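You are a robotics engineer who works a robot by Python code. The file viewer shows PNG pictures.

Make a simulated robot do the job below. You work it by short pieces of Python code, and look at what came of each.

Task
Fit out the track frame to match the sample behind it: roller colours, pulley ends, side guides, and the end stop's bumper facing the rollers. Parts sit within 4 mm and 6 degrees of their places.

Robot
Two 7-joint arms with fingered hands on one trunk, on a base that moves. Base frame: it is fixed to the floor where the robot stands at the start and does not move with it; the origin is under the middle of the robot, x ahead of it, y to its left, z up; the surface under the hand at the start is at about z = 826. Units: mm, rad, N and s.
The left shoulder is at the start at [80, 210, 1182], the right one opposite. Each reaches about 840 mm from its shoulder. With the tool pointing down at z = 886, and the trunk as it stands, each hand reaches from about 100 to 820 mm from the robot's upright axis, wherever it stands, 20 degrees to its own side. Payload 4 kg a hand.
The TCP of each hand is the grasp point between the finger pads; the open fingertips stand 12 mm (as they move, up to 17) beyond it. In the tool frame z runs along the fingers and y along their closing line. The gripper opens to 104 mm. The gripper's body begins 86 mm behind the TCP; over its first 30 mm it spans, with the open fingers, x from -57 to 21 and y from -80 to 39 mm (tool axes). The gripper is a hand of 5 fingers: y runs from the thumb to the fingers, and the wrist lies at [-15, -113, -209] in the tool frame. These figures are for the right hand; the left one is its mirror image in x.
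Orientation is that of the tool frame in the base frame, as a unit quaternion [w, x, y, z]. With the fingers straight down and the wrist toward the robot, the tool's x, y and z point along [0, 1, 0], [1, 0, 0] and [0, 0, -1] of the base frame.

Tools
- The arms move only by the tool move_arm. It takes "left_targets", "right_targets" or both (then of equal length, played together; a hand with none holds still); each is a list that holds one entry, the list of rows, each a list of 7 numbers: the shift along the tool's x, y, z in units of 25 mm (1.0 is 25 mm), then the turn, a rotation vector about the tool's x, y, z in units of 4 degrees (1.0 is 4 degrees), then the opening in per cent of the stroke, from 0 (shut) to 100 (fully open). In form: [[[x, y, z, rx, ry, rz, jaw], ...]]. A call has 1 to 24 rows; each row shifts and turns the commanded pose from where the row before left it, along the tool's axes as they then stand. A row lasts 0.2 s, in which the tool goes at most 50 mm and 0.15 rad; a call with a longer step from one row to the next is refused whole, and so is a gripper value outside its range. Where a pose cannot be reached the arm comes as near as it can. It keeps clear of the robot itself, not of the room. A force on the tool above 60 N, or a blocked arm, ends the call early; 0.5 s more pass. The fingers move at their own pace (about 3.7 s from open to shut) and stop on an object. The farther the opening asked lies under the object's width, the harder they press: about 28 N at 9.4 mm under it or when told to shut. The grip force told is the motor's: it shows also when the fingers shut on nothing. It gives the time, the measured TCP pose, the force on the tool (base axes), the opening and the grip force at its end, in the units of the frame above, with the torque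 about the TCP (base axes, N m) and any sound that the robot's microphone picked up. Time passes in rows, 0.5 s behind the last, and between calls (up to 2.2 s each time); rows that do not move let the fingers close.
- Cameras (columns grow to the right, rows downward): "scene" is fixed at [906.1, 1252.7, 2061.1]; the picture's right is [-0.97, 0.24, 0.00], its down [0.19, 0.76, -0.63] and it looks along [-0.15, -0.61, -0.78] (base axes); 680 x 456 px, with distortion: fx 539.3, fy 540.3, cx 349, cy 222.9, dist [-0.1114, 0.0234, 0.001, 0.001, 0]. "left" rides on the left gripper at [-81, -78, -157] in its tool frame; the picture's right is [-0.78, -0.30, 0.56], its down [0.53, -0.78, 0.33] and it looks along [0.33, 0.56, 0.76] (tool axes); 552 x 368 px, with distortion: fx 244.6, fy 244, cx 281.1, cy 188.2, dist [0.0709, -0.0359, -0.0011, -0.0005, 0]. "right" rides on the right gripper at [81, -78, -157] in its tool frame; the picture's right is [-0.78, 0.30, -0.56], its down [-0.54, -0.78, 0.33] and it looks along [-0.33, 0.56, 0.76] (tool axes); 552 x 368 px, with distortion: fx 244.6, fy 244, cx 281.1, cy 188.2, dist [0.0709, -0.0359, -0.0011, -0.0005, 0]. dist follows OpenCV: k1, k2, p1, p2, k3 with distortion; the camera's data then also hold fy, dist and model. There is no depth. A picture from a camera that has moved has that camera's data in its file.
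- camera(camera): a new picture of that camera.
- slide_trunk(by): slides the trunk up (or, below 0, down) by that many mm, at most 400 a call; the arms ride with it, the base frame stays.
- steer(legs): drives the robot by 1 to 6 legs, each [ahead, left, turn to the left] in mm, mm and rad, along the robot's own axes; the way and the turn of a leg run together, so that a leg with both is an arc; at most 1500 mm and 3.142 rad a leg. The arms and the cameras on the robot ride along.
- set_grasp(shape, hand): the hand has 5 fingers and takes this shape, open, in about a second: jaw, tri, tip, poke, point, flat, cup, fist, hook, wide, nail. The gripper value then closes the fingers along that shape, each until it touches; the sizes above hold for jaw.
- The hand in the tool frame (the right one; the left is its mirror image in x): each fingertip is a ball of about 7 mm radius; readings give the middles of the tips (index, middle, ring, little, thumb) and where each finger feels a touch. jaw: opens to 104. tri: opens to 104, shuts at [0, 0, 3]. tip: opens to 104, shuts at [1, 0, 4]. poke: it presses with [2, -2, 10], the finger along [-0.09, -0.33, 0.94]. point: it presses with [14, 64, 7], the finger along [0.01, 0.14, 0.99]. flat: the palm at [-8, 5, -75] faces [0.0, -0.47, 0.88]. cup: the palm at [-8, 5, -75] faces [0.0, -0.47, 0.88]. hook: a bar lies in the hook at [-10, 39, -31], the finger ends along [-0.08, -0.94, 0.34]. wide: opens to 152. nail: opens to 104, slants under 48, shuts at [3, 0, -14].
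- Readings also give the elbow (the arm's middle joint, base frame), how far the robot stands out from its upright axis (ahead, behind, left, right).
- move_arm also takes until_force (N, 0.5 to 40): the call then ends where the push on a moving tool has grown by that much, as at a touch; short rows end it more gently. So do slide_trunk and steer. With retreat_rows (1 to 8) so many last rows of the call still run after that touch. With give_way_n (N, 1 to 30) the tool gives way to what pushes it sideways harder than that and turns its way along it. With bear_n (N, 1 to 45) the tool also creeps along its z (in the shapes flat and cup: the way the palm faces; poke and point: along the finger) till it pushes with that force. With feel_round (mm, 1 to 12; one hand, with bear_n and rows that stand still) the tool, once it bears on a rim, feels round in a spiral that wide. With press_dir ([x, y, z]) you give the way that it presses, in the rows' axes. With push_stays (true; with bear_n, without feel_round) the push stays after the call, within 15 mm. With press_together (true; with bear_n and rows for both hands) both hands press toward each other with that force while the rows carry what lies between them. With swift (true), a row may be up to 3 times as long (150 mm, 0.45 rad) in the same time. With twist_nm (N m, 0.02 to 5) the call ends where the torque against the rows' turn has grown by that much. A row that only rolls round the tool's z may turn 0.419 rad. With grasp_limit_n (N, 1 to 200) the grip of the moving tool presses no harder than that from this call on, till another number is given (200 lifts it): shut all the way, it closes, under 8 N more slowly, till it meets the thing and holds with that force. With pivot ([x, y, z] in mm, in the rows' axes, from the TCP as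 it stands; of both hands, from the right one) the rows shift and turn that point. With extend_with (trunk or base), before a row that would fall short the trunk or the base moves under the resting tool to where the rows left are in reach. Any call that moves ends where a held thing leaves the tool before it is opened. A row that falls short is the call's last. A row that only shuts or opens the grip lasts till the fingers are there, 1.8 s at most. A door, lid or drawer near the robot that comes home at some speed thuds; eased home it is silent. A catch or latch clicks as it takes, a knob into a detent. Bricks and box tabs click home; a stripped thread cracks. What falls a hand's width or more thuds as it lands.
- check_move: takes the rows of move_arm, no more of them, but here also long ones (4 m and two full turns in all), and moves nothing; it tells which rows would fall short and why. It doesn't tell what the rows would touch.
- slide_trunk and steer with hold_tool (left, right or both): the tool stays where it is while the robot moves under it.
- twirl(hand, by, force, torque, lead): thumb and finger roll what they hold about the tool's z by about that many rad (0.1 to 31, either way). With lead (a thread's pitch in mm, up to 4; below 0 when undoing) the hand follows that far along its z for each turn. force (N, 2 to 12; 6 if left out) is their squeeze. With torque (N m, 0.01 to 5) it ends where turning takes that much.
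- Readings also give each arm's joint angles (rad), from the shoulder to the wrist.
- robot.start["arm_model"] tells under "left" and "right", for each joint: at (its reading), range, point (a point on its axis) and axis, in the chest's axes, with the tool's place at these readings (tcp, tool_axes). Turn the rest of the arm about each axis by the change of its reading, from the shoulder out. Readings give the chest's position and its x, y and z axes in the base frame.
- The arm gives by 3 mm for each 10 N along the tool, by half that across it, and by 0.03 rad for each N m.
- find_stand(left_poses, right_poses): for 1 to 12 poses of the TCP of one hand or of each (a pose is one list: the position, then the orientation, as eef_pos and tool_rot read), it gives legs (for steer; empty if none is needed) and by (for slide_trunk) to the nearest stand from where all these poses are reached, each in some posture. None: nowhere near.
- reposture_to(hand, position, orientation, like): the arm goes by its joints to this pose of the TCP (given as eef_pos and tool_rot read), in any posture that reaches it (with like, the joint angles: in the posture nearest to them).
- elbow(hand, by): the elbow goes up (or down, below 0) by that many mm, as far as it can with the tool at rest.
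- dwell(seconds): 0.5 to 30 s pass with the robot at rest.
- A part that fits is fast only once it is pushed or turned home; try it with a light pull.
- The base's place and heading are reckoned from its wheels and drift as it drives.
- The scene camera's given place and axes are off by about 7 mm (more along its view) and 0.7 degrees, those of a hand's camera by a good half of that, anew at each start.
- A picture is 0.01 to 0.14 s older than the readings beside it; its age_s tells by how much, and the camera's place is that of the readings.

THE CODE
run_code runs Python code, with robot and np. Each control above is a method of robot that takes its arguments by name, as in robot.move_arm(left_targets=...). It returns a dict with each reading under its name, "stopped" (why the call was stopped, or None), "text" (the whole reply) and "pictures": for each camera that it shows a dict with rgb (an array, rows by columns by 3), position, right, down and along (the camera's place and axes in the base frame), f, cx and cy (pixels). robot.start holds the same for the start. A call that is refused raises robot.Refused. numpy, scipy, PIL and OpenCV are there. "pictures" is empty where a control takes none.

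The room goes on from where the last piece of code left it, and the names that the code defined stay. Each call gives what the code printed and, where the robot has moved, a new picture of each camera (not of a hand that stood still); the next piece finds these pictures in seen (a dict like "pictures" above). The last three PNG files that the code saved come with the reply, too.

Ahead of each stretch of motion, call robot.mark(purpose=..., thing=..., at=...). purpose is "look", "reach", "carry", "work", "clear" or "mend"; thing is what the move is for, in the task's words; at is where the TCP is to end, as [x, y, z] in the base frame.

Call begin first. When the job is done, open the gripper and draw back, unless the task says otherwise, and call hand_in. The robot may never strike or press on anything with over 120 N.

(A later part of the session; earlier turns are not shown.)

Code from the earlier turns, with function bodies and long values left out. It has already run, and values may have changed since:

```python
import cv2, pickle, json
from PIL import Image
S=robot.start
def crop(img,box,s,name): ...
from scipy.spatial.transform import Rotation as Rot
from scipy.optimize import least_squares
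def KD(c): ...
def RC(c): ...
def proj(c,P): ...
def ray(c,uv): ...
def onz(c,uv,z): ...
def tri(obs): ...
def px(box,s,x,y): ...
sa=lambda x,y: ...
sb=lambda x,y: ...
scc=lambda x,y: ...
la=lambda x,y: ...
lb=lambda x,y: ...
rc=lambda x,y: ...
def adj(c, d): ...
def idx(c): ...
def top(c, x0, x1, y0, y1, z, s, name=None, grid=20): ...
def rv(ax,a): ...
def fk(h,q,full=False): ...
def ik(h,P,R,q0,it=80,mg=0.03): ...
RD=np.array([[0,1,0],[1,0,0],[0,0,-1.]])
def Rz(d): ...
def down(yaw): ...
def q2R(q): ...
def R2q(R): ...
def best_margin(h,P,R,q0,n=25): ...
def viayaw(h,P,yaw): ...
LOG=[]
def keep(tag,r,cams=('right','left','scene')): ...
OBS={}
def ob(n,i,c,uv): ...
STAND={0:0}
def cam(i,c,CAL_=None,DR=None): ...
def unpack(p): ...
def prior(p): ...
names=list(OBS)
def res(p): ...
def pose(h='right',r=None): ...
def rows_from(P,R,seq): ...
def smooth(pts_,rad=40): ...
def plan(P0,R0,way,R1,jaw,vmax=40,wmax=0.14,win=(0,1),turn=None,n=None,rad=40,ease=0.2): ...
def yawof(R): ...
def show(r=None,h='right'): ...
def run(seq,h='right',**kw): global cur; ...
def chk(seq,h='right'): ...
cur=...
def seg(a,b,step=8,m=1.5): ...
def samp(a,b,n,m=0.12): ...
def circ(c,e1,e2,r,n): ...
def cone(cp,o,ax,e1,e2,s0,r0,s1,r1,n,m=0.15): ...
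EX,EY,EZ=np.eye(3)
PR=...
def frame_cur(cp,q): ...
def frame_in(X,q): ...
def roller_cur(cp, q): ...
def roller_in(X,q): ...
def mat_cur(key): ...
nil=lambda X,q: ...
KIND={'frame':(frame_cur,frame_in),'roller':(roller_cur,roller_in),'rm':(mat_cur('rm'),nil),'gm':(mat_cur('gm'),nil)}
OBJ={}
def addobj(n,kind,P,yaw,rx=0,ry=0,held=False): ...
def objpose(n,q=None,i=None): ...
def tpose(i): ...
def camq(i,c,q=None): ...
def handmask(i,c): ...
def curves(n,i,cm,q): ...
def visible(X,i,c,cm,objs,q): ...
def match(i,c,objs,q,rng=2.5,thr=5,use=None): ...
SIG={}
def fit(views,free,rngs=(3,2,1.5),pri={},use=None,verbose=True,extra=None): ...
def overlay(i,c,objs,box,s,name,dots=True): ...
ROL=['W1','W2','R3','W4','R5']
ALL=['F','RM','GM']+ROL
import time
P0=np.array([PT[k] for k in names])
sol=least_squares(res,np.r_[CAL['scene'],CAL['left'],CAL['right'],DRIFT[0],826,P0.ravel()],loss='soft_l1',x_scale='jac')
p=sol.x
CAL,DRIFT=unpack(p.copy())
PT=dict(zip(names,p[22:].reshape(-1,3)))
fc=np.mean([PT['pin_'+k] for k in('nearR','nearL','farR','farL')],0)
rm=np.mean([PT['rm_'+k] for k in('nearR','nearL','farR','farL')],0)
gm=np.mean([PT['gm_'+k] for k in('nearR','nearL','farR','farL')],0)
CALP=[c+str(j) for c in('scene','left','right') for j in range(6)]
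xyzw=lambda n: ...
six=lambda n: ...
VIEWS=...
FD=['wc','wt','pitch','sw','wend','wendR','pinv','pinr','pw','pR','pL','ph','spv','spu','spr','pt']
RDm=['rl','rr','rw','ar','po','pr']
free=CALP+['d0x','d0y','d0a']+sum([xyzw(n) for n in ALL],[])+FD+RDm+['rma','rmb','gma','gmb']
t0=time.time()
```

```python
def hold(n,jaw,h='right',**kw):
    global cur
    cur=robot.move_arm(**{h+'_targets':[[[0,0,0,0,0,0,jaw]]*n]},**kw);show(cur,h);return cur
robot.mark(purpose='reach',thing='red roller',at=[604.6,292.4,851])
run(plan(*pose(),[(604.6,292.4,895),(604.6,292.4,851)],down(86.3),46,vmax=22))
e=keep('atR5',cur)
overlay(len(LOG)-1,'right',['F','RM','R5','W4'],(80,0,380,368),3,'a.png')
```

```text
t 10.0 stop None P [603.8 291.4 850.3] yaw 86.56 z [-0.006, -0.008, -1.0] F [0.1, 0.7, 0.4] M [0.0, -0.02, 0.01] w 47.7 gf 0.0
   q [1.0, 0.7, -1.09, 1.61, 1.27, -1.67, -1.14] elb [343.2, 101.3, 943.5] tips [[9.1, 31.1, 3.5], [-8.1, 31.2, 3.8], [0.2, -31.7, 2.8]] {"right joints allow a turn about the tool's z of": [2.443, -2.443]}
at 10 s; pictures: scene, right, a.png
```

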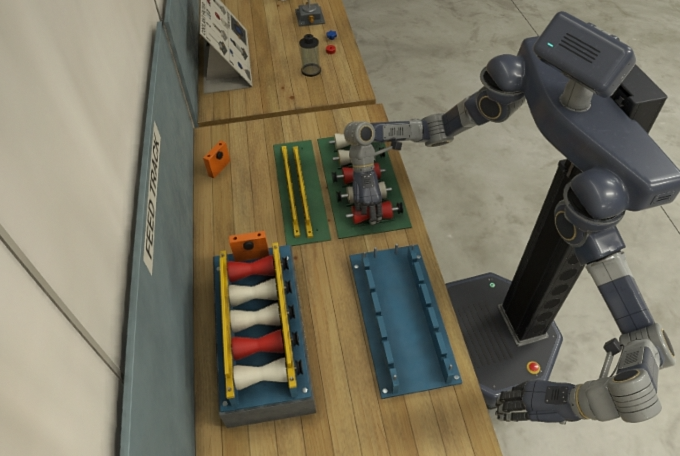

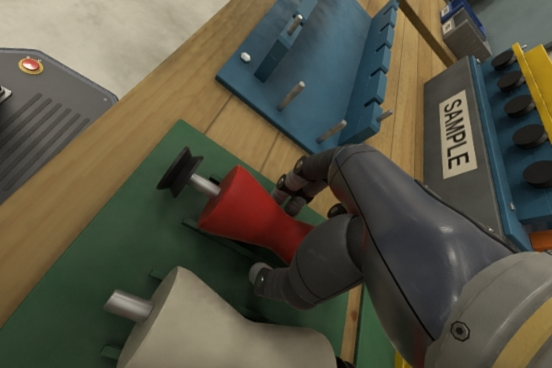

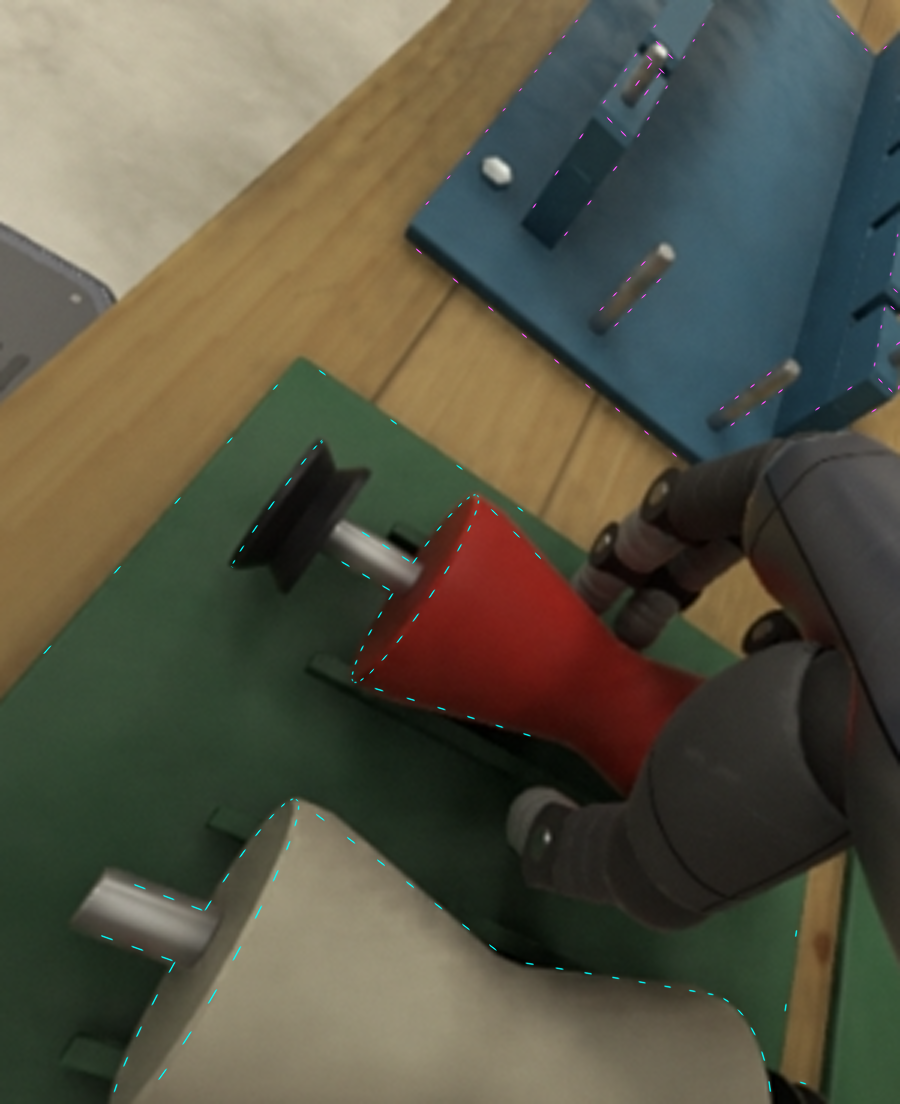

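```python
hold(1,12)
print(cur['text'])
e=keep('gripR5',cur)
overlay(len(LOG)-1,'right',['F','RM','R5','W4'],(80,0,380,368),3,'a.png')
```

```text
t 11.3 stop None P [603.1 292.4 850.7] yaw 86.45 z [-0.006, -0.008, -1.0] F [0.7, 2.0, -0.3] M [-0.01, 0.0, -0.08] w 21.2 gf 28.3
   q [1.0, 0.7, -1.09, 1.61, 1.26, -1.67, -1.14] elb [345.1, 105.2, 946.1] tips [[8.5, 20.3, 4.1], [-9.1, 18.6, 3.6], [0.4, -19.8, 1.8]] {'left_mean force': [-0.04, 0.03, -0.24], 'right_mean force': [0.3, 1.4, 0.1], 'right_touch': [[10.8, 16.1, 4.3], [-9.1, 14.9, 3.2], None, None, [0.7, -15.0, 2.3]], "right joints allow a turn about the tool's z of": [2.443, -2.443]}
t: 11.3
left_eef_pos: [481.5, 998.8, 1030.0]
left_tool_rot: [0.002, 0.886, 0.463, 0.002]
left_force: [0.0, -0.2, -0.3]
left_mean force: [-0.04, 0.03, -0.24]
left_moment: [0.0, 0.03, 0.02]
left_grip_width: 103.6
left_gripper_force: 0.0
left_shape: jaw
left_fingertips: [[-6.1, 58.1, 2.4], [11.2, 59.3, 4.4], [28.3, 60.0, 0.4], [43.3, 56.6, -19.5], [-0.3, -59.1, 2.5]]
left_joint angles: [-1.45, -1.159, 2.356, 1.471, 1.597, -1.897, -0.92]
left_elbow: [196.3, 951.5, 1046.0]
right_eef_pos: [603.1, 292.4, 850.7]
right_tool_rot: [-0.003, 0.031, 1.0, -0.004]
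right_force: [0.7, 2.0, -0.3]
right_mean force: [0.3, 1.4, 0.1]
right_moment: [-0.01, 0.0, -0.08]
right_grip_width: 21.2
right_gripper_force: 28.3
right_shape: tri
right_fingertips: [[8.5, 20.3, 4.1], [-9.1, 18.6, 3.6], [-25.0, -7.5, -59.7], [-36.3, -8.4, -65.8], [0.4, -19.8, 1.8]]
right_touch: [[10.8, 16.1, 4.3], [-9.1, 14.9, 3.2], -, -, [0.7, -15.0, 2.3]]
right_joint angles: [1.002, 0.703, -1.089, 1.607, 1.265, -1.674, -1.138]
right_elbow: [345.1, 105.2, 946.1]
right joints allow a turn about the tool's z of: [2.443, -2.443]
trunk travel left (down, up): [-557.0, 283.0]
robot x, y, heading: [167.5, 478.1, 0.018]
stands out: [495.0, 270.0, 651.0, 445.0]
chest position: [173.2, 478.9, 1181.1]
chest axes: [[0.9999, 0.0169, -0.0018], [-0.0169, 0.9999, -0.0011], [0.0018, 0.0012, 1.0]]
at 11 s; pictures: scene, right, a.png
```

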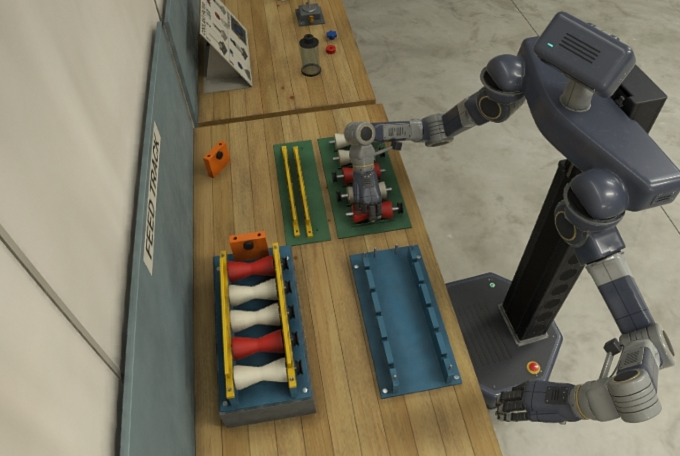

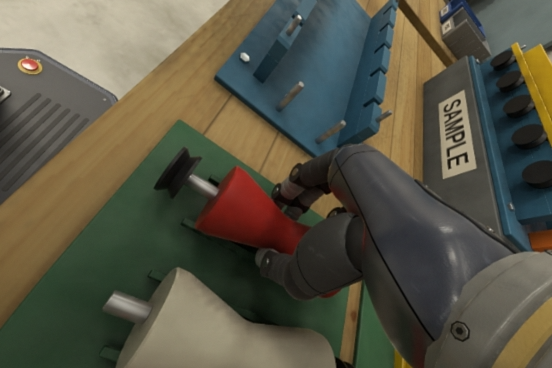

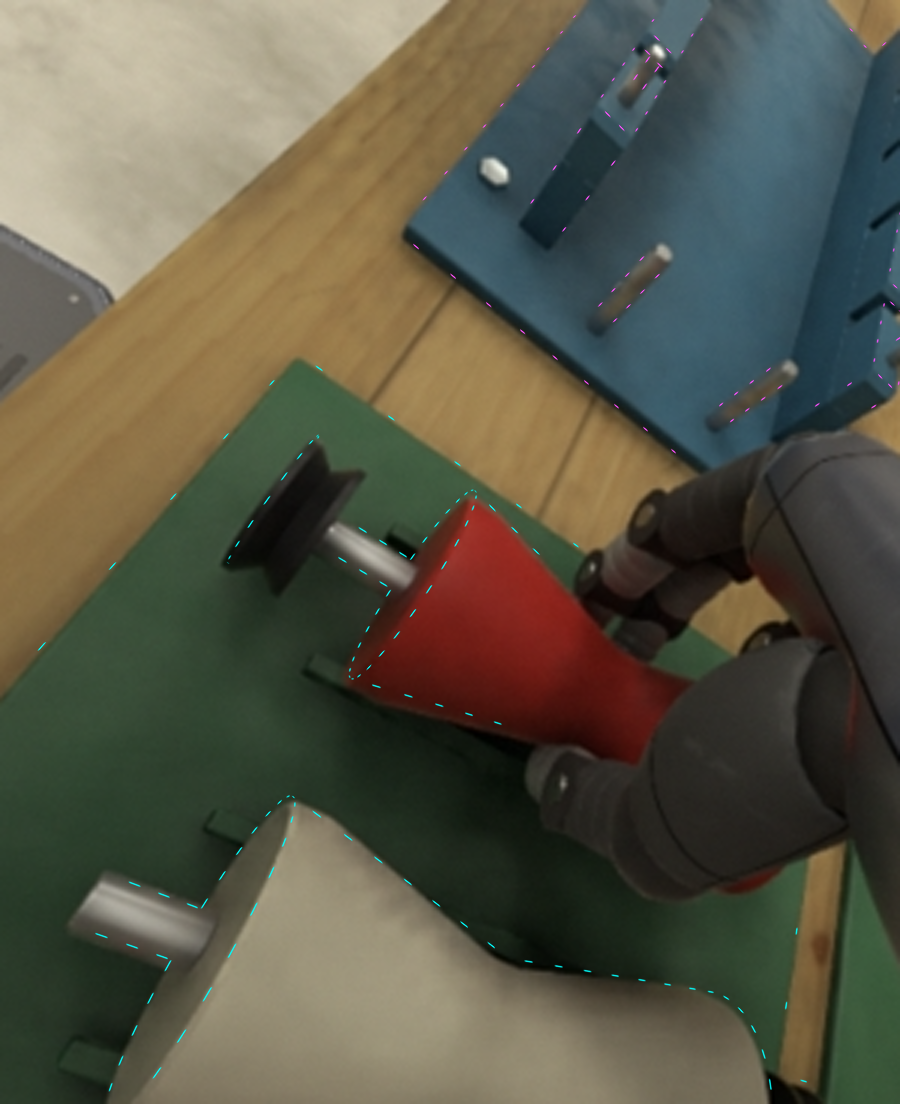

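```python
def Fp(u,v,z):
    P,R=objpose('F');return P+R@np.array([u,v,z],float)
def slot(k,z): return Fp(0,(k-3)*PR['pitch'],z)
def show(r=None,h='right'):
    r=r or cur;P,R=pose(h,r)
    print('t',r['t'],'stop',r['stopped'],'P',P,'yaw %.2f'%yawof(R),'z',R[:,2].round(3).tolist(),'F',r.get(h+'_mean force',r[h+'_force']),'M',r[h+'_moment'],'w',r[h+'_grip_width'],'gf',r[h+'_gripper_force'])
    print('   q',np.array(r[h+'_joint angles']).round(2).tolist(),'elb',r[h+'_elbow'],'touch',r.get(h+'_touch'),{k:v for k,v in r.items() if k not in S and not any(s in k for s in('mean','touch','allow'))})
robot.mark(purpose='carry',thing='red roller',at=slot(1,-8).tolist())
P,R=pose()
run(plan(P,R,[(P[0],P[1],945),slot(1,66),slot(1,32)],down(86.3),12,vmax=36))
e=keep('overS1',cur)
overlay(len(LOG)-1,'right',['F'],(40,0,380,368),3,'a.png')
```

```text
t 13.9 stop None P [608.3 501.2 909.8] yaw 86.33 z [0.004, 0.004, -1.0] F [0.5, 0.0, -2.1] M [0.0, -0.01, 0.01] w 21.5 gf 26.8
   q [0.4, 0.89, -1.07, 1.63, 1.2, -1.44, -0.56] elb [456.9, 167.2, 988.1] touch [[9.5, 15.6, 4.1], [-9.2, 15.5, 3.6], None, None, [0.9, -14.9, 1.2]] {}
at 14 s; pictures: scene, right, a.png
```

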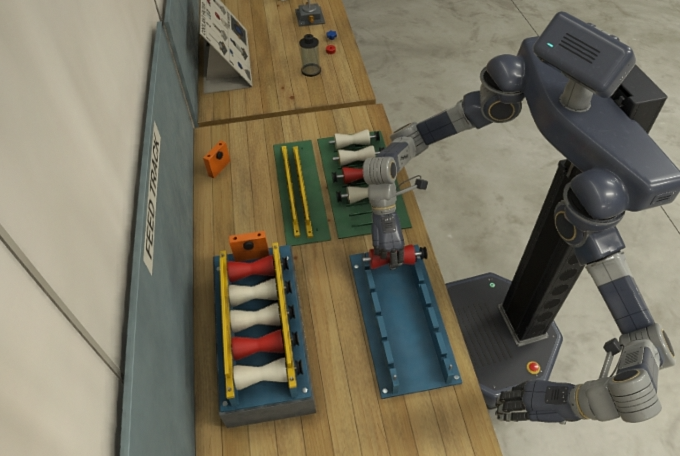

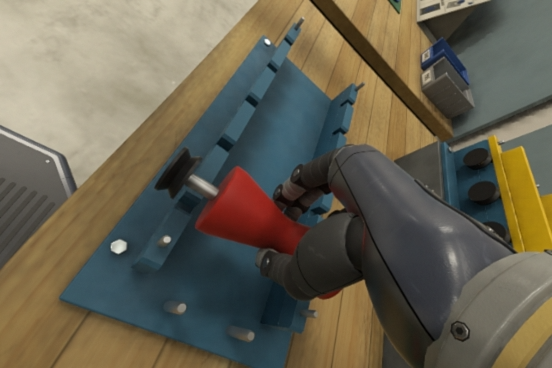

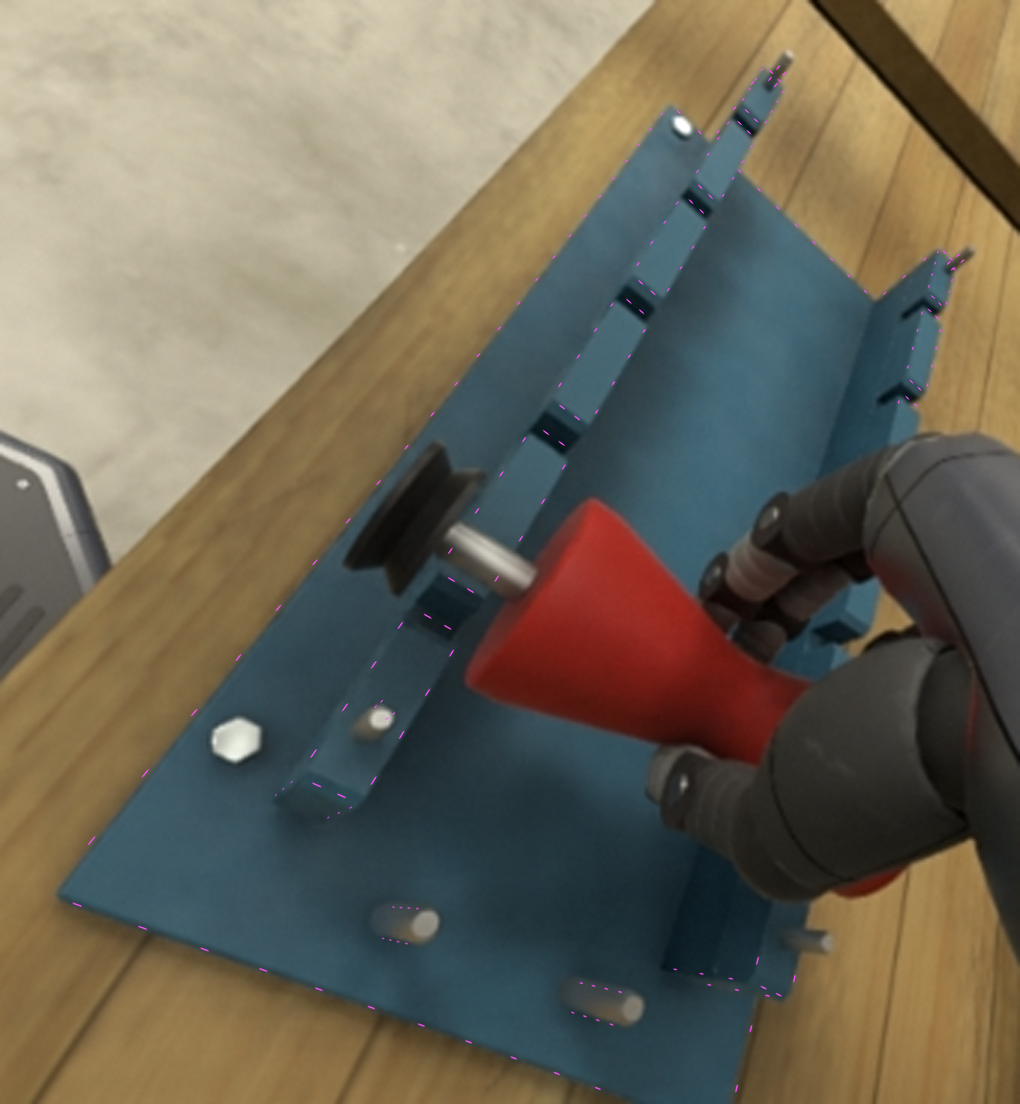

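```python
PR.update(si=10.,sw=15.,ch=2.5,pinr=2.5,pinh=18,pinv=174,sph=42)
def frame_cur(cp,q):
    o=[];wc,wt=q['wc'],q['wt']
    vs=[-q['wend']]+[x for k in range(-2,3) for x in(k*q['pitch']-q['sw']/2,k*q['pitch']+q['sw']/2)]+[q['wend']]
    for sg in(-1,1):
        u0,u1=sg*wc-wt/2,sg*wc+wt/2
        for a,b in zip(vs[::2],vs[1::2]): o+=[samp((u0,a,0),(u0,b,0),4),samp((u1,a,0),(u1,b,0),4)]
        for k in range(-2,3):
            for s2 in(-1,1):
                c=k*q['pitch']
                facing=(cp[1]-c)*s2<0
                shallow=abs(cp[1]-c)/max(cp[2],1)>(q['sw']-q['si'])/2/q['ch']
                v,z=(c+s2*q['si']/2,-q['ch']) if (facing or not shallow) else (c+s2*q['sw']/2,0)
                o.append(samp((u0,v,z),(u1,v,z),3,.25))
        for v in(vs[0],vs[-1]):
            o.append(samp((u0,v,0),(u1,v,0),3,.25))
            for u in(u0,u1):o.append(samp((u,v,0),(u,v,-q['ph']),3,.2))
        for s2 in(-1,1):
            o.append(cone(cp,(sg*wc,s2*q['pinv'],0),EZ,EX,EY,0,q['pinr'],q['pinh'],q['pinr'],2,.3))
            o.append(circ((sg*wc,s2*q['pinv'],q['pinh']),EX,EY,q['pinr'],8))
        o.append(cone(cp,(sg*q['spu'],q['spv'],-q['ph']),EZ,EX,EY,0,q['spr'],q['sph'],q['spr'],4,.2))
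        o.append(circ((sg*q['spu'],q['spv'],q['sph']-q['ph']),EX,EY,q['spr'],8))
    z=-q['ph'];c=[(-q['pw'],q['pR'],z),(q['pw'],q['pR'],z),(q['pw'],q['pL'],z),(-q['pw'],q['pL'],z)]
    nr=[(0,-1,0),(1,0,0),(0,1,0),(-1,0,0)]
    for i in range(4):
        dz=np.array([0,0,-q.get('pt',6.)]) if (cp-c[i])@nr[i]>0 else 0
        o.append(samp(np.array(c[i])+dz,np.array(c[(i+1)%4])+dz,14 if i%2==0 else 24,.03))
    return np.vstack(o)
def samp(a,b,n,m=0.12):
    a=np.asarray(a,float);d=np.asarray(b,float)-a;o=np.empty((n,6))
    o[:,:3]=a+((m+np.arange(n)*(1-2*m)/(n-1)) if n>1 else np.array([.5]))[:,None]*d;o[:,3:]=d/np.sqrt(d@d);return o
KIND['frame']=(frame_cur,frame_in)
_camq=camq
def camq(i,c,q=None):
    q=q or PR;o=_camq(i,c,q)
    if c!='scene':o['position']=o['position']+[q.get('j%d%s%d'%(i,c,k),0) for k in range(3)]
    return o
def jit(i,c='right'):
    ks=['j%d%s%d'%(i,c,k) for k in range(3)]
    for k in ks:PR.setdefault(k,0.);SIG[k]=(0,.4)
    return ks
P,R=pose();addobj('H5','roller',P+[0.5,0,-1.5],-3.7)
VIEWS=[(0,'scene',ALL),(0,'right',['RM','GM']+ROL),(0,'left',ALL),(1,'left',['F']),(1,'right',['F','RM','GM']),(2,'right',['F','RM','R5','W4']),(2,'left',['F']),(3,'right',['F','RM','R5','W4']),(5,'right',['F','H5'])]
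fit([VIEWS[-1]],xyzw('H5')+['H5.ry'],use=['H5'],rngs=(5,3,2))
FD=['wc','wt','pitch','sw','si','wend','pinv','pinr','pinh','pw','pR','pL','ph','spv','spu','spr','sph','pt']
free=CALP+['d0x','d0y','d0a']+sum([xyzw(n) for n in ALL],[])+FD+RDm+['rma','rmb','gma','gmb']+xyzw('H5')+['H5.ry']+sum([jit(i,c) for i,c,_ in VIEWS if c!='scene'],[])
t0=time.time();fit(VIEWS,free,rngs=(2.5,2,1.5));print(time.time()-t0)
overlay(5,'right',['F','H5'],(50,130,350,368),4,'a.png')
def inF(n):
    P,R=objpose('F');p,r=objpose(n);return R.T@(p-P),R.T@r
print(inF('H5')[0],objpose('H5')[0]-pose()[0])
```

```text
[(5, 'right', 51, 0.19)]
H5.x 609.59(0.11), H5.y 499.24(0.42), H5.z 909.72(0.76), H5.yaw -5.56(0.29), H5.ry -2.21(0.29)
[(0, 'scene', 922, 0.19), (0, 'right', 417, 0.21), (0, 'left', 504, 0.28), (1, 'left', 191, 0.13), (1, 'right', 122, 0.15), (2, 'right', 370, 0.15), (2, 'left', 160, 0.1), (3, 'right', 284, 0.2), (5, 'right', 288, 0.14)]
scene0 1.81(2.66), scene1 8.73(2.55), scene2 -1.03(2.21), scene3 0.08(0.09), scene4 -0.36(0.10), scene5 0.19(0.09), left0 1.83(1.16), left1 -0.76(0.91), left2 -0.59(1.32), left3 -0.48(0.08), left4 0.06(0.08), left5 -0.01(0.07), right0 1.01(0.95), right1 -0.56(0.69), right2 -0.03(1.21), right3 -0.46(0.05), right4 0.01(0.05), right5 -0.11(0.06), d0x 2.44(0.74), d0y 4.55(0.66), d0a 0.40(0.06), F.x 617.19(0.41), F.y 638.40(0.44), F.z 876.46(1.58), F.yaw -3.69(0.07), RM.x 594.55(0.51), RM.y 134.41(0.49), RM.z 819.74(1.63), RM.yaw -3.78(0.09), GM.x 788.56(0.54), GM.y 121.84(0.55), GM.z 819.38(1.66), GM.yaw -3.81(0.11), W1.x 583.47(0.70), W1.y -24.52(0.61), W1.z 849.23(1.67), W1.yaw -3.66(0.18), W2.x 588.54(0.61), W2.y 53.57(0.53), W2.z 849.44(1.64), W2.yaw -3.52(0.16), R3.x 594.31(0.52), R3.y 133.30(0.47), R3.z 848.76(1.63), R3.yaw 176.40(0.15), W4.x 599.22(0.43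), W4.y 214.28(0.40), W4.z 849.24(1.61), W4.yaw 176.71(0.10), R5.x 604.31(0.39), R5.y 293.07(0.40), R5.z 849.04(1.61), R5.yaw -3.63(0.16), wc 64.99(0.09), wt 13.99(0.10), pitch 69.91(0.11), sw 13.94(0.42), si 10.99(0.18), wend 189.67(0.29), pinv 174.24(0.27), pinr 1.84(0.10), pinh 17.99(0.22), pw 99.92(0.15), pR -224.30(0.33), pL 194.47(0.34), ph 52.06(0.31), spv -205.21(0.30), spu 29.75(0.14), spr 3.31(0.09), sph 42.71(0.43), pt 6.46(0.51), rl 56.06(0.10), rr 25.81(0.09), rw 15.13(0.11), ar 4.08(0.07), po 90.41(0.16), pr 16.63(0.13), rma 110.46(0.19), rmb 215.48(0.36), gma 65.60(0.20), gmb 215.70(0.36), H5.x 609.38(0.39), H5.y 499.91(0.59), H5.z 910.19(1.79), H5.yaw -5.56(0.29), H5.ry -2.13(0.29), j0right0 -0.29(0.35), j0right1 0.17(0.35), j0right2 -0.39(0.33), j0left0 0.29(0.35), j0left1 -0.17(0.35), j0left2 0.41(0.33), j1left0 -0.15(0.32), j1left1 -0.29(0.32), j1left2 -0.02(0.33), j1right0 0.17(0.34), j1right1 -0.25(0.35), j1right2 0.01(0.36), j2right0 -0.21(0.26), j2right1 -0.06(0.26), j2right2 0.84(0.24), j2left0 0.14(0.36), j2left1 0.41(0.37), j2left2 -0.38(0.33), j3right0 0.41(0.26), j3right1 0.15(0.26), j3right2 -0.60(0.25), j5right0 -0.29(0.28), j5right1 0.07(0.28), j5right2 0.17(0.25)
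55.103352069854736
[   1.1 -138.7   33.7] [ 1.1 -1.3  0.4]
at 14 s; pictures: a.png
```

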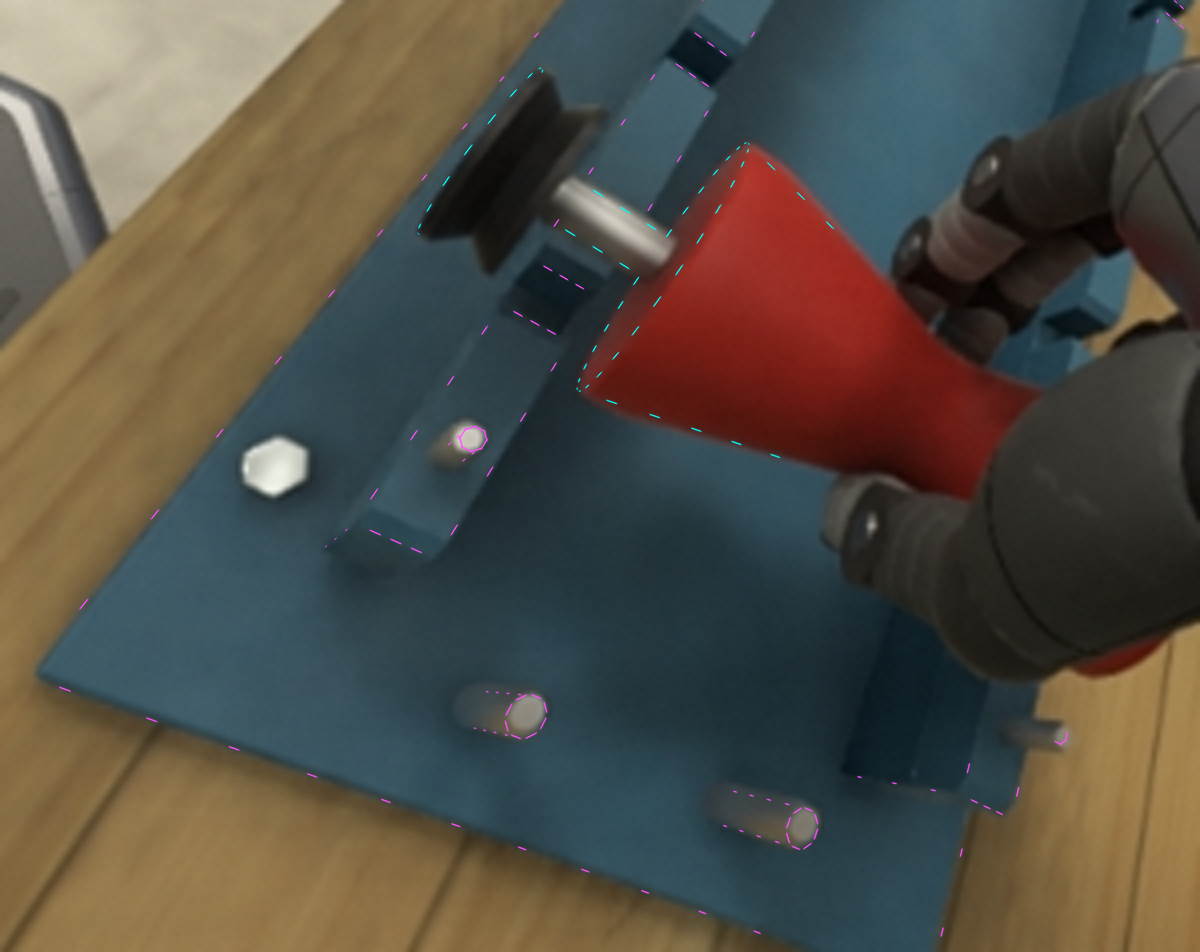

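```python
PR.update(wc=65.,wt=14.,pitch=70.,rl=56.)
_handmask=handmask
RPOLY=[px((50,130),4,*p) for p in[(888,270),(900,232),(955,160),(985,120),(1080,80),(1140,55),(1300,40),(2010,470),(2010,955),(1330,955),(1240,640),(1200,624),(1100,660),(1020,686),(955,664),(915,614),(845,588),(815,510),(836,466),(900,474),(970,488),(1005,418),(1050,365),(1010,345),(975,375),(925,335),(890,298)]]
def handmask(i,c):
    if c=='right' and 'poly' in LOG[i]:
        m=np.zeros((368,552),np.uint8);cv2.fillPoly(m,[np.round(LOG[i]['poly']).astype(np.int32)],1);return cv2.dilate(m,np.ones((3,3),np.uint8))
    m=_handmask(i,c)
    if c!='right':
        P,R=tpose(i);cm=camq(i,c);w=LOG[i]['r']['right_grip_width']/2+17
        for B in([(x,y,z) for x in(-19,19) for y in(-w,w) for z in(12,-20)]+[(x,y,-50) for x in(-50,22) for y in(-55,50)],
                 [(x,y,-50) for x in(-55,24) for y in(-55,50)]+[(x,y,z) for x in(-65,35) for y in(-160,-50) for z in(-170,-260)]):
            X=np.array(B)@R.T+P
            if (((X-cm['position'])@cm['along'])>50).all():
                cv2.fillConvexPoly(m,cv2.convexHull(np.clip(proj(cm,X),-3000,3000).astype(np.int32)),1)
    return m
LOG[5]['poly']=RPOLY
five=lambda n:xyzw(n)+[n+'.ry']
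fit([(5,'right',['F','H5'])],five('H5'),use=['H5'],rngs=(3,2,1.5));print(inF('H5')[0])
fit([(5,'right',['F','H5']),(5,'scene',['F','H5'])],five('H5'),use=['H5'],rngs=(2,1.5));print(inF('H5')[0])
overlay(5,'right',['F','H5'],(130,130,370,320),5,'a.png');overlay(5,'scene',['H5'],(345,225,445,290),10,'b.png')
```

```text
[(5, 'right', 53, 0.12)]
H5.x 609.37(0.10), H5.y 500.01(0.19), H5.z 909.85(0.52), H5.yaw -5.63(0.20), H5.ry -2.10(0.26)
[   1.1 -138.6   33.4]
[(5, 'right', 54, 0.16), (5, 'scene', 68, 0.26)]
H5.x 609.40(0.09), H5.y 500.01(0.17), H5.z 909.70(0.40), H5.yaw -5.65(0.18), H5.ry -2.12(0.24)
[   1.1 -138.6   33.2]
at 14 s; pictures: a.png, b.png
```

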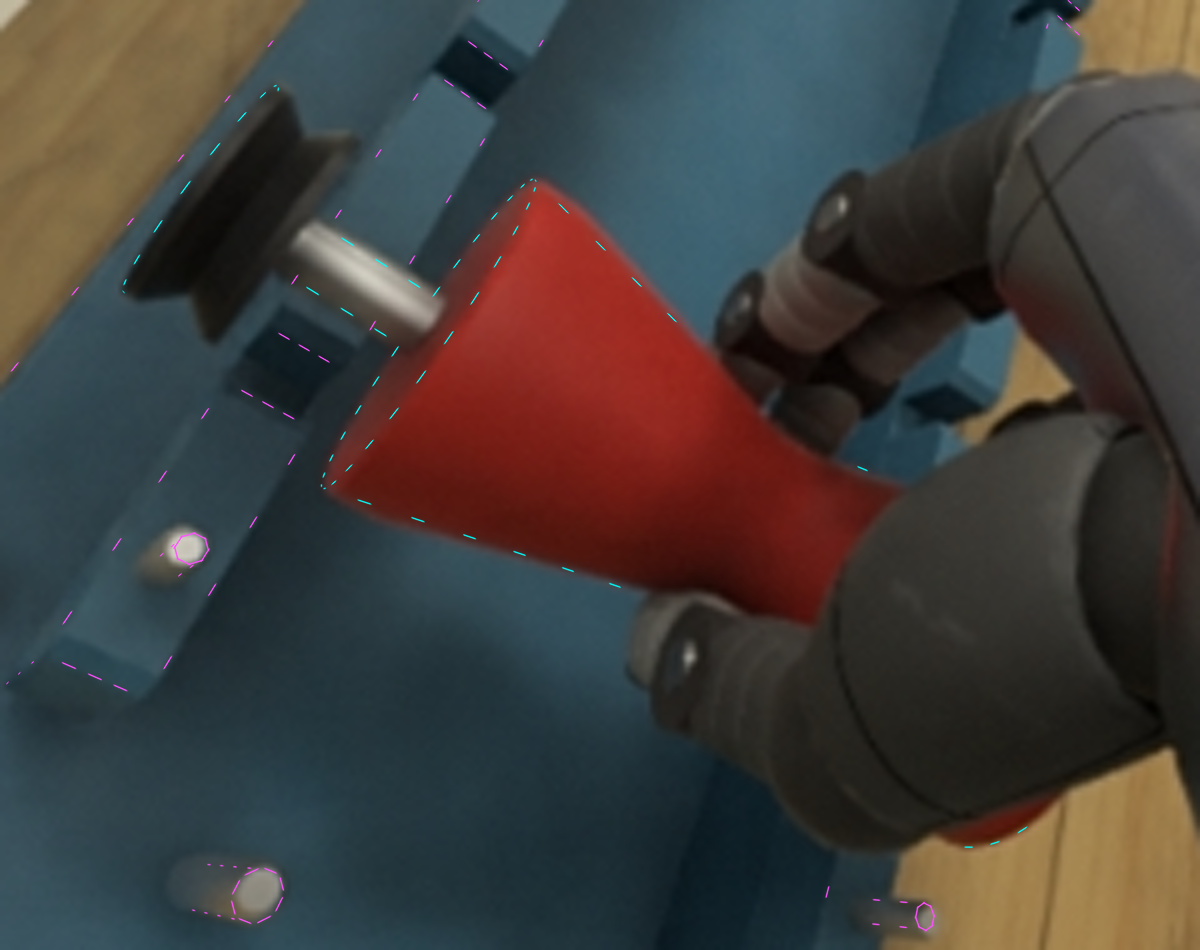

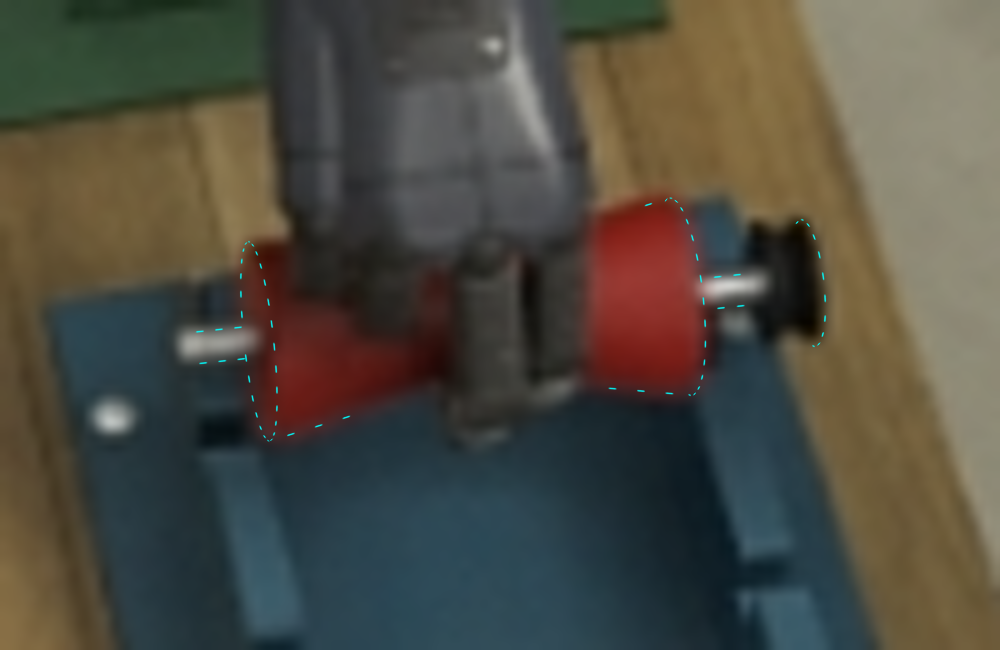

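```python
def target(n,Pd,Rd):
    p,r=objpose(n);P,R=pose();D=Rd@r.T
    return np.array(Pd)+D@(P-p),D@R
def seat(n,k,zend=-17,f=5):
    RF=objpose('F')[1];z0=inF(n)[0][2]
    P1,R1=target(n,slot(k,min(z0-2,29)),RF);P2,_=target(n,slot(k,zend),RF)
    P,R=pose()
    seq=plan(P,R,[P1],R1,12,n=2)
    N=int(np.ceil((P1[2]-P2[2])/4));seq+=[(P1+(P2-P1)*(i+1)/N,R1,12) for i in range(N)]
    run(seq,until_force=f)
    p,r=objpose(n);Pn,Rn=pose();D=Rn@R.T;setpose(n+'s',OBJ[n][0],Pn+D@(p-P),D@r);print('pred',inF(n+'s')[0])
def setpose(n,kind,P,R):
    a=Rot.from_matrix(R).as_euler('ZYX',degrees=True);addobj(n,kind,P,a[0],rx=0 if kind=='roller' else a[2],ry=a[1])
seat('H5',1)
e=keep('seat1',cur);i=len(LOG)-1;LOG[i]['poly']=RPOLY
fit([(i,'right',['F','H5s'])],five('H5s')+jit(i));print(inF('H5s')[0])
overlay(i,'right',['F','H5s'],(50,100,370,368),4,'a.png')
```

```text
t 17.1 stop None P [607.  498.8 861.9] yaw 87.93 z [-0.028, 0.01, -1.0] F [-0.3, -1.0, 0.9] M [-0.05, 0.02, -0.01] w 21.5 gf 27.6
   q [0.42, 0.8, -1.1, 1.54, 1.18, -1.39, -0.69] elb [439.3, 169.9, 967.5] touch [[8.9, 16.1, 3.9], [-9.2, 16.0, 3.0], None, None, [0.2, -15.0, 1.7]] {}
pred [   0.  -141.   -14.7]
[(6, 'right', 275, 0.19)]
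H5s.x 608.55(0.14), H5s.y 498.79(0.22), H5s.z 861.46(0.70), H5s.yaw -3.80(0.22), H5s.ry -0.28(0.40), j6right0 -1.02(0.06), j6right1 0.36(0.07), j6right2 -0.04(0.10)
[   0.4 -139.9  -15. ]
at 17 s; pictures: scene, right, a.png
```

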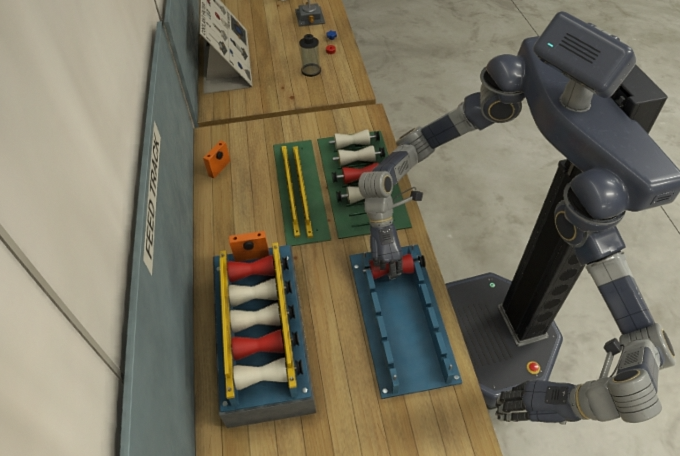

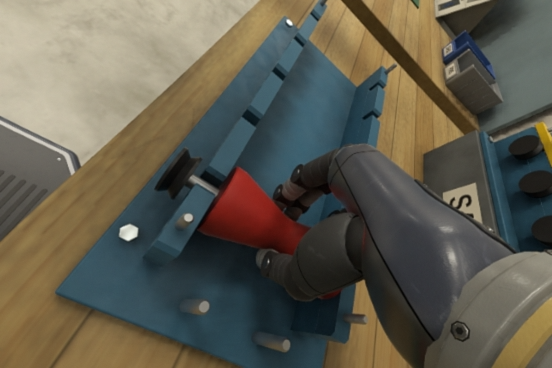

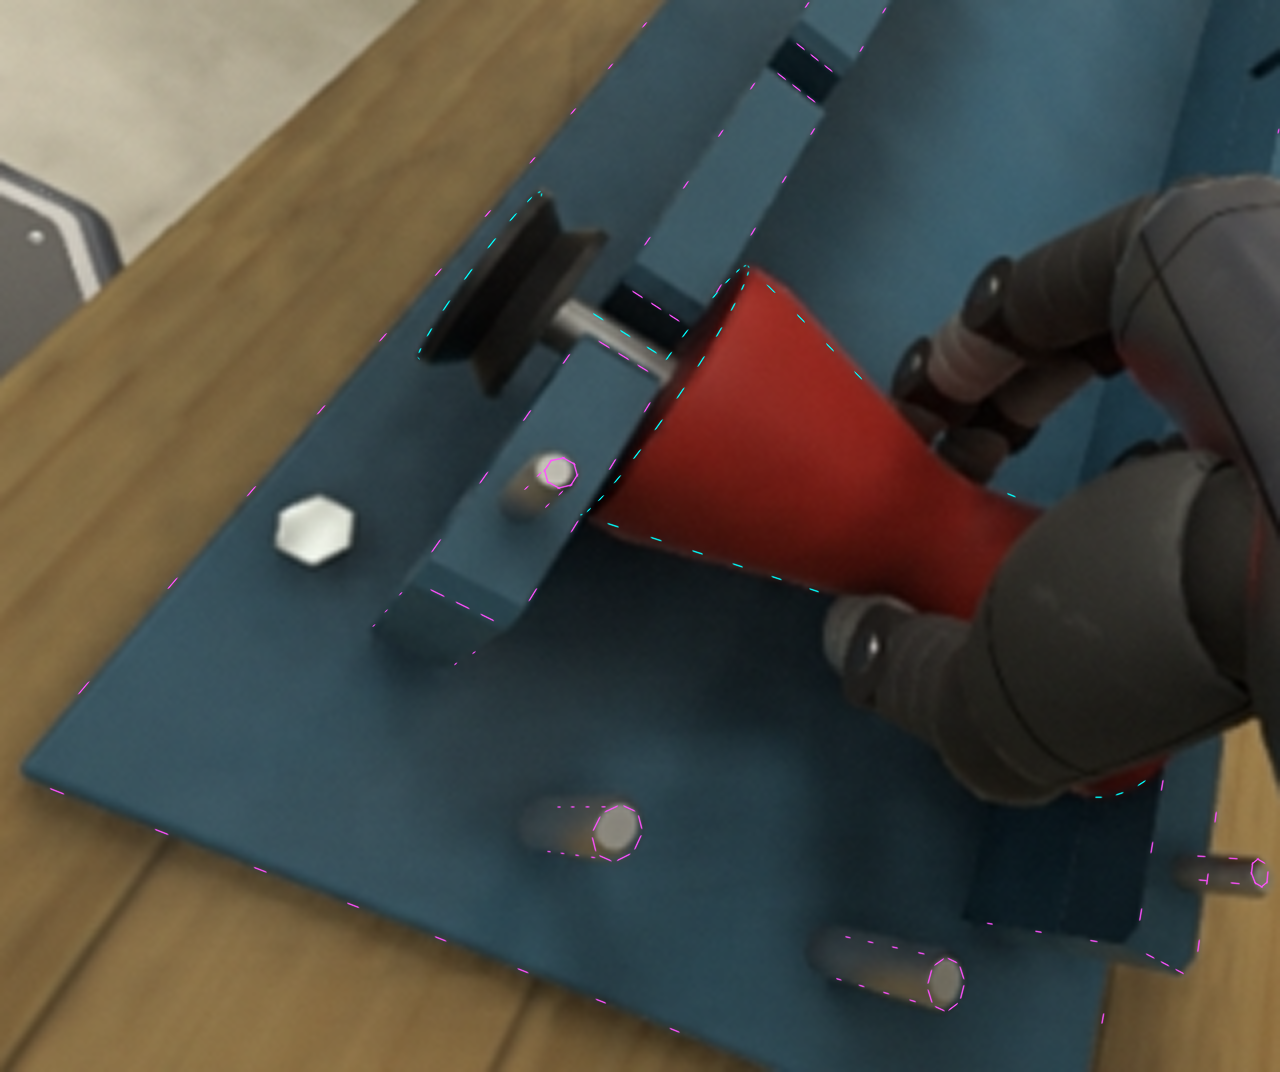

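```python
addobj('S1','roller',slot(1,-15),PR['F.yaw'])
def release(thing,jaw=44):
    P,R=pose();robot.mark(purpose='clear',thing=thing,at=[P[0],P[1],P[2]+50]);hold(1,jaw)
def goto_roller(n,thing,flip=False,zc=940):
    P,R=pose();p=objpose(n)[0];yaw=PR['F.yaw']+(-90 if flip else 90)
    robot.mark(purpose='reach',thing=thing,at=[p[0],p[1],851])
    way=[(P[0],P[1],zc),(p[0],p[1],zc),(p[0],p[1],851)]
    L=smooth([P]+way)[1]
    return plan(P,R,way,down(yaw),46,vmax=40,turn=-180 if flip else None,win=(45/L,1-50/L))
release('red roller')
seq=goto_roller('W2','white roller');chk(seq)
```

```text
t 18.6 stop None P [607.3 499.1 860.2] yaw 87.93 z [-0.028, 0.008, -1.0] F [0.16, 0.01, 0.7] M [-0.02, 0.01, 0.05] w 45.6 gf 0.1
   q [0.42, 0.79, -1.11, 1.54, 1.17, -1.39, -0.69] elb [440.2, 171.1, 967.3] touch None {}
19 every row is in reach
right fingertips at the last pose, as now bent (base frame): [[584.0, 84.0, 849.0], [600.0, 83.0, 849.0], [615.0, 46.0, 910.0], [626.0, 44.0, 915.0], [588.0, 23.0, 850.0]]
at 19 s; pictures: scene, right
```

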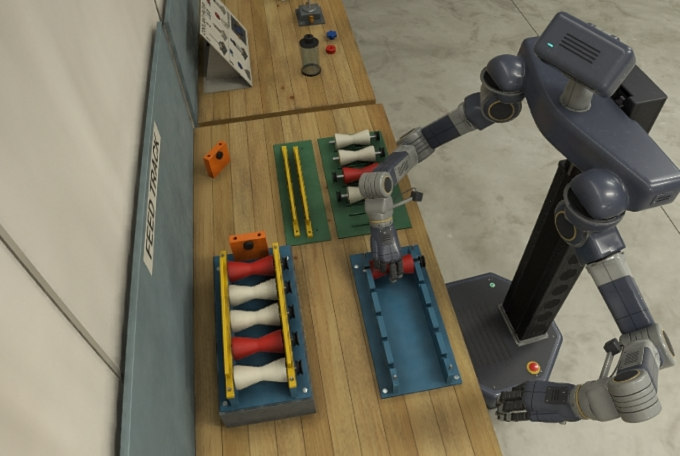

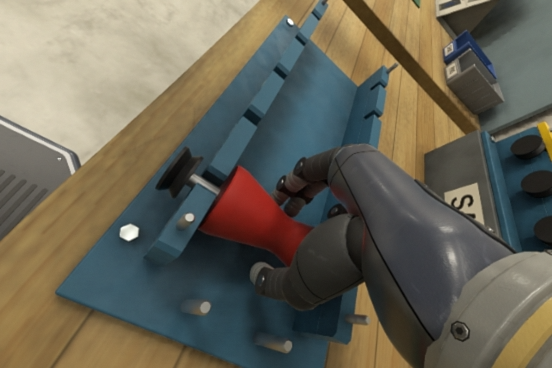

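```python
def at_roller(n,others):
    e=keep('at'+n,cur);i=len(LOG)-1
    old=objpose(n)[0]
    fit([(i,'right',[n]+others)],sum([xyzw(m) for m in [n]+others],[]),rngs=(4,2,1.5),pri={m+'.'+k:(PR[m+'.'+k],s) for m in [n]+others for k,s in(('x',2),('y',2),('z',.7),('yaw',.5))})
    P,R=pose();d=R.T@(objpose(n)[0]-P);print('shift',objpose(n)[0]-old,'in tool',d)
    overlay(i,'right',[n,'RM']+others,(50,60,370,368),3,'a.png');return d
run(seq)
d=at_roller('W2',['W1','R3'])
```

```text
t 23.0 stop None P [591.4  52.1 852.6] yaw 86.79 z [-0.004, 0.006, -1.0] F [-0.4, -0.4, 0.8] M [0.01, 0.02, 0.01] w 46.9 gf 0.1
   q [1.32, 1.12, -1.3, 1.09, 1.69, -1.72, -1.74] elb [307.3, 4.0, 1049.7] touch None {}
[(7, 'right', 146, 0.24)]
W2.x 588.92(0.09), W2.y 53.58(0.34), W2.z 849.18(0.52), W2.yaw -3.76(0.29), W1.x 583.75(0.07), W1.y -25.09(0.13), W1.z 848.84(0.30), W1.yaw -3.27(0.12), R3.x 594.13(0.20), R3.y 133.84(0.74), R3.z 848.91(0.62), R3.yaw 176.17(0.31)
shift [ 0.4  0.  -0.3] in tool [2.5 1.3 3.4]
at 23 s; pictures: scene, right, a.png
```

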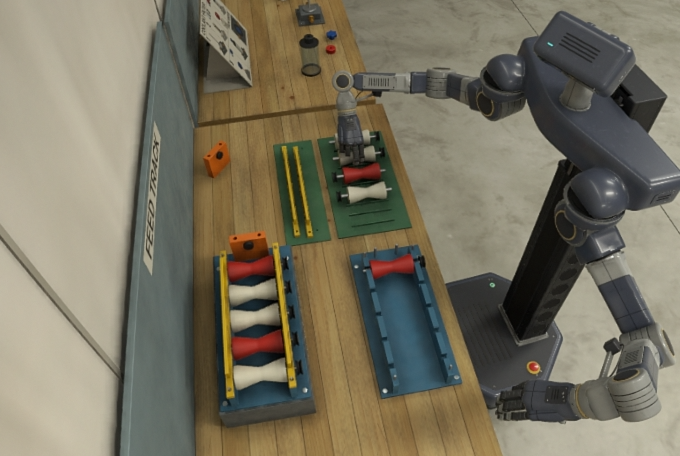

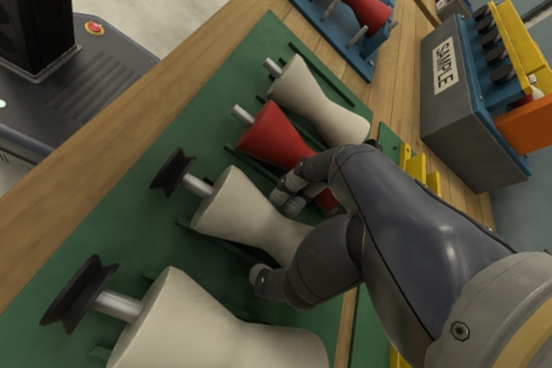

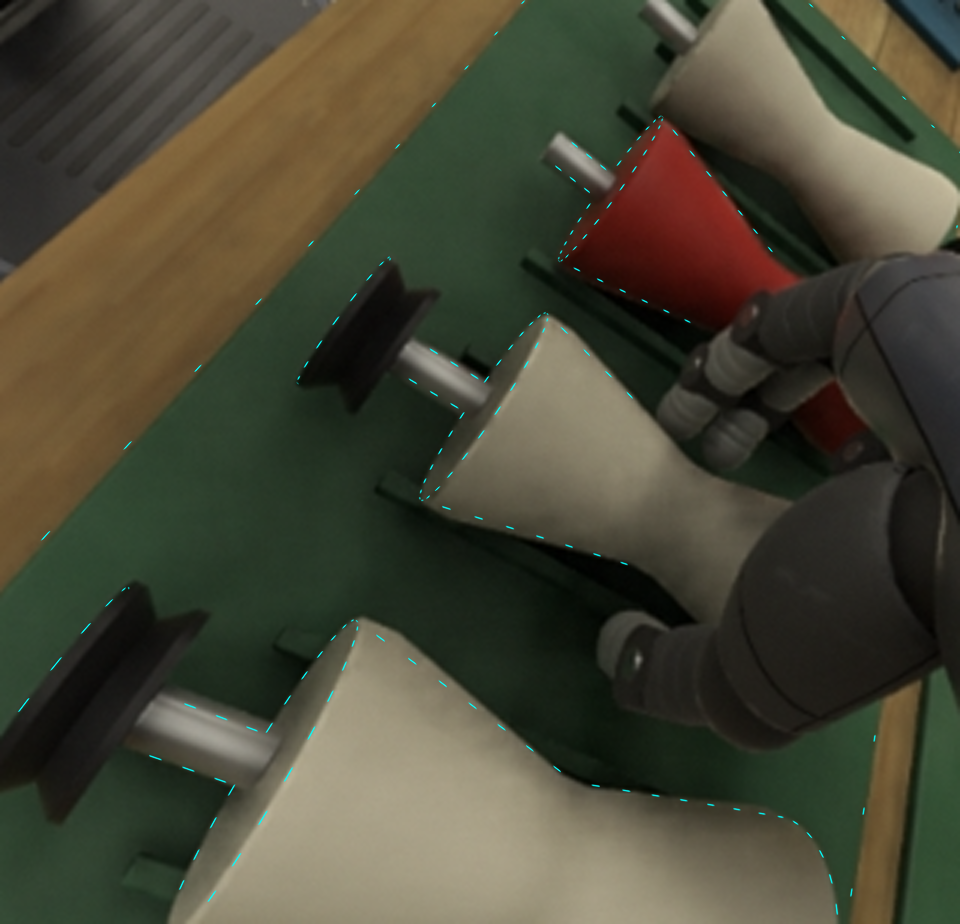

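```python
def grip(d,want=(0,0,1),jaw=12):
    global cur
    s=(np.array(d)-want)/25
    cur=robot.move_arm(right_targets=[[[float(s[0]),float(s[1]),float(s[2]),0,0,0,42],[0,0,0,0,0,0,jaw]]]);show()
    t=cur.get('right_touch');return bool(t) and all(t[k] is not None for k in(0,1,4)) and cur['right_grip_width']>17
def carry_roller(k,thing,flip=False,zc=945):
    robot.mark(purpose='carry',thing=thing,at=slot(k,-15).tolist())
    P,R=pose();way=[(P[0],P[1],zc),slot(k,zc-PR['F.z']),slot(k,35)];L=smooth([P]+way)[1]
    return plan(P,R,way,down(PR['F.yaw']+90),12,vmax=38,turn=180 if flip else None,win=(70/L,1-15/L))
def measure_held(n,placed):
    e=keep('over'+n,cur);i=len(LOG)-1;LOG[i]['poly']=RPOLY
    P,R=pose();addobj(n,'roller',P+[0.5,-.5,-.5],yawof(R)-91,ry=-1)
    o=['F',n]+placed
    fit([(i,'right',o)],jit(i),use=['F'],pri={k:(0,1) for k in jit(i)})
    fit([(i,'right',o)],five(n),use=[n],rngs=(6,4,2),verbose=False)
    fit([(i,'right',o),(i,'scene',o)],five(n),use=[n],rngs=(2,1.5))
    print('in frame',inF(n)[0]);overlay(i,'right',o,(50,100,370,368),3.5,'a.png')
if grip(d):
    run(carry_roller(2,'white roller'));measure_held('H2',['S1'])
```

```text
t 25.0 stop None P [587.6  54.3 850.3] yaw 86.68 z [-0.004, 0.006, -1.0] F [-0.3, -0.1, -0.3] M [0.02, -0.02, 0.02] w 21.8 gf 27.6
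   q [1.33, 1.11, -1.3, 1.11, 1.68, -1.72, -1.73] elb [301.8, 3.0, 1045.9] touch [[8.8, 15.3, 3.3], [-8.5, 13.4, 2.7], None, None, [1.1, -16.5, 0.4]] {}
t 30.3 stop None P [614.4 569.3 908.8] yaw 85.87 z [0.002, -0.01, -1.0] F [0.2, 0.2, -2.1] M [0.0, -0.02, 0.01] w 21.7 gf 27.3
   q [0.28, 1.19, -1.37, 1.48, 1.39, -1.13, -0.38] elb [515.0, 181.0, 1065.4] touch [[9.3, 14.8, 2.4], [-7.7, 14.0, 3.1], None, None, [1.3, -15.2, 1.9]] {}
[(8, 'right', 164, 0.17)]
j8right0 -0.95(0.07), j8right1 1.03(0.14), j8right2 -0.38(0.18)
[(8, 'right', 51, 0.16), (8, 'scene', 69, 0.32)]
H2.x 614.18(0.09), H2.y 567.38(0.18), H2.z 907.96(0.41), H2.yaw -5.41(0.19), H2.ry -1.76(0.24)
in frame [  1.6 -71.1  31.5]
at 30 s; pictures: scene, right, a.png
```

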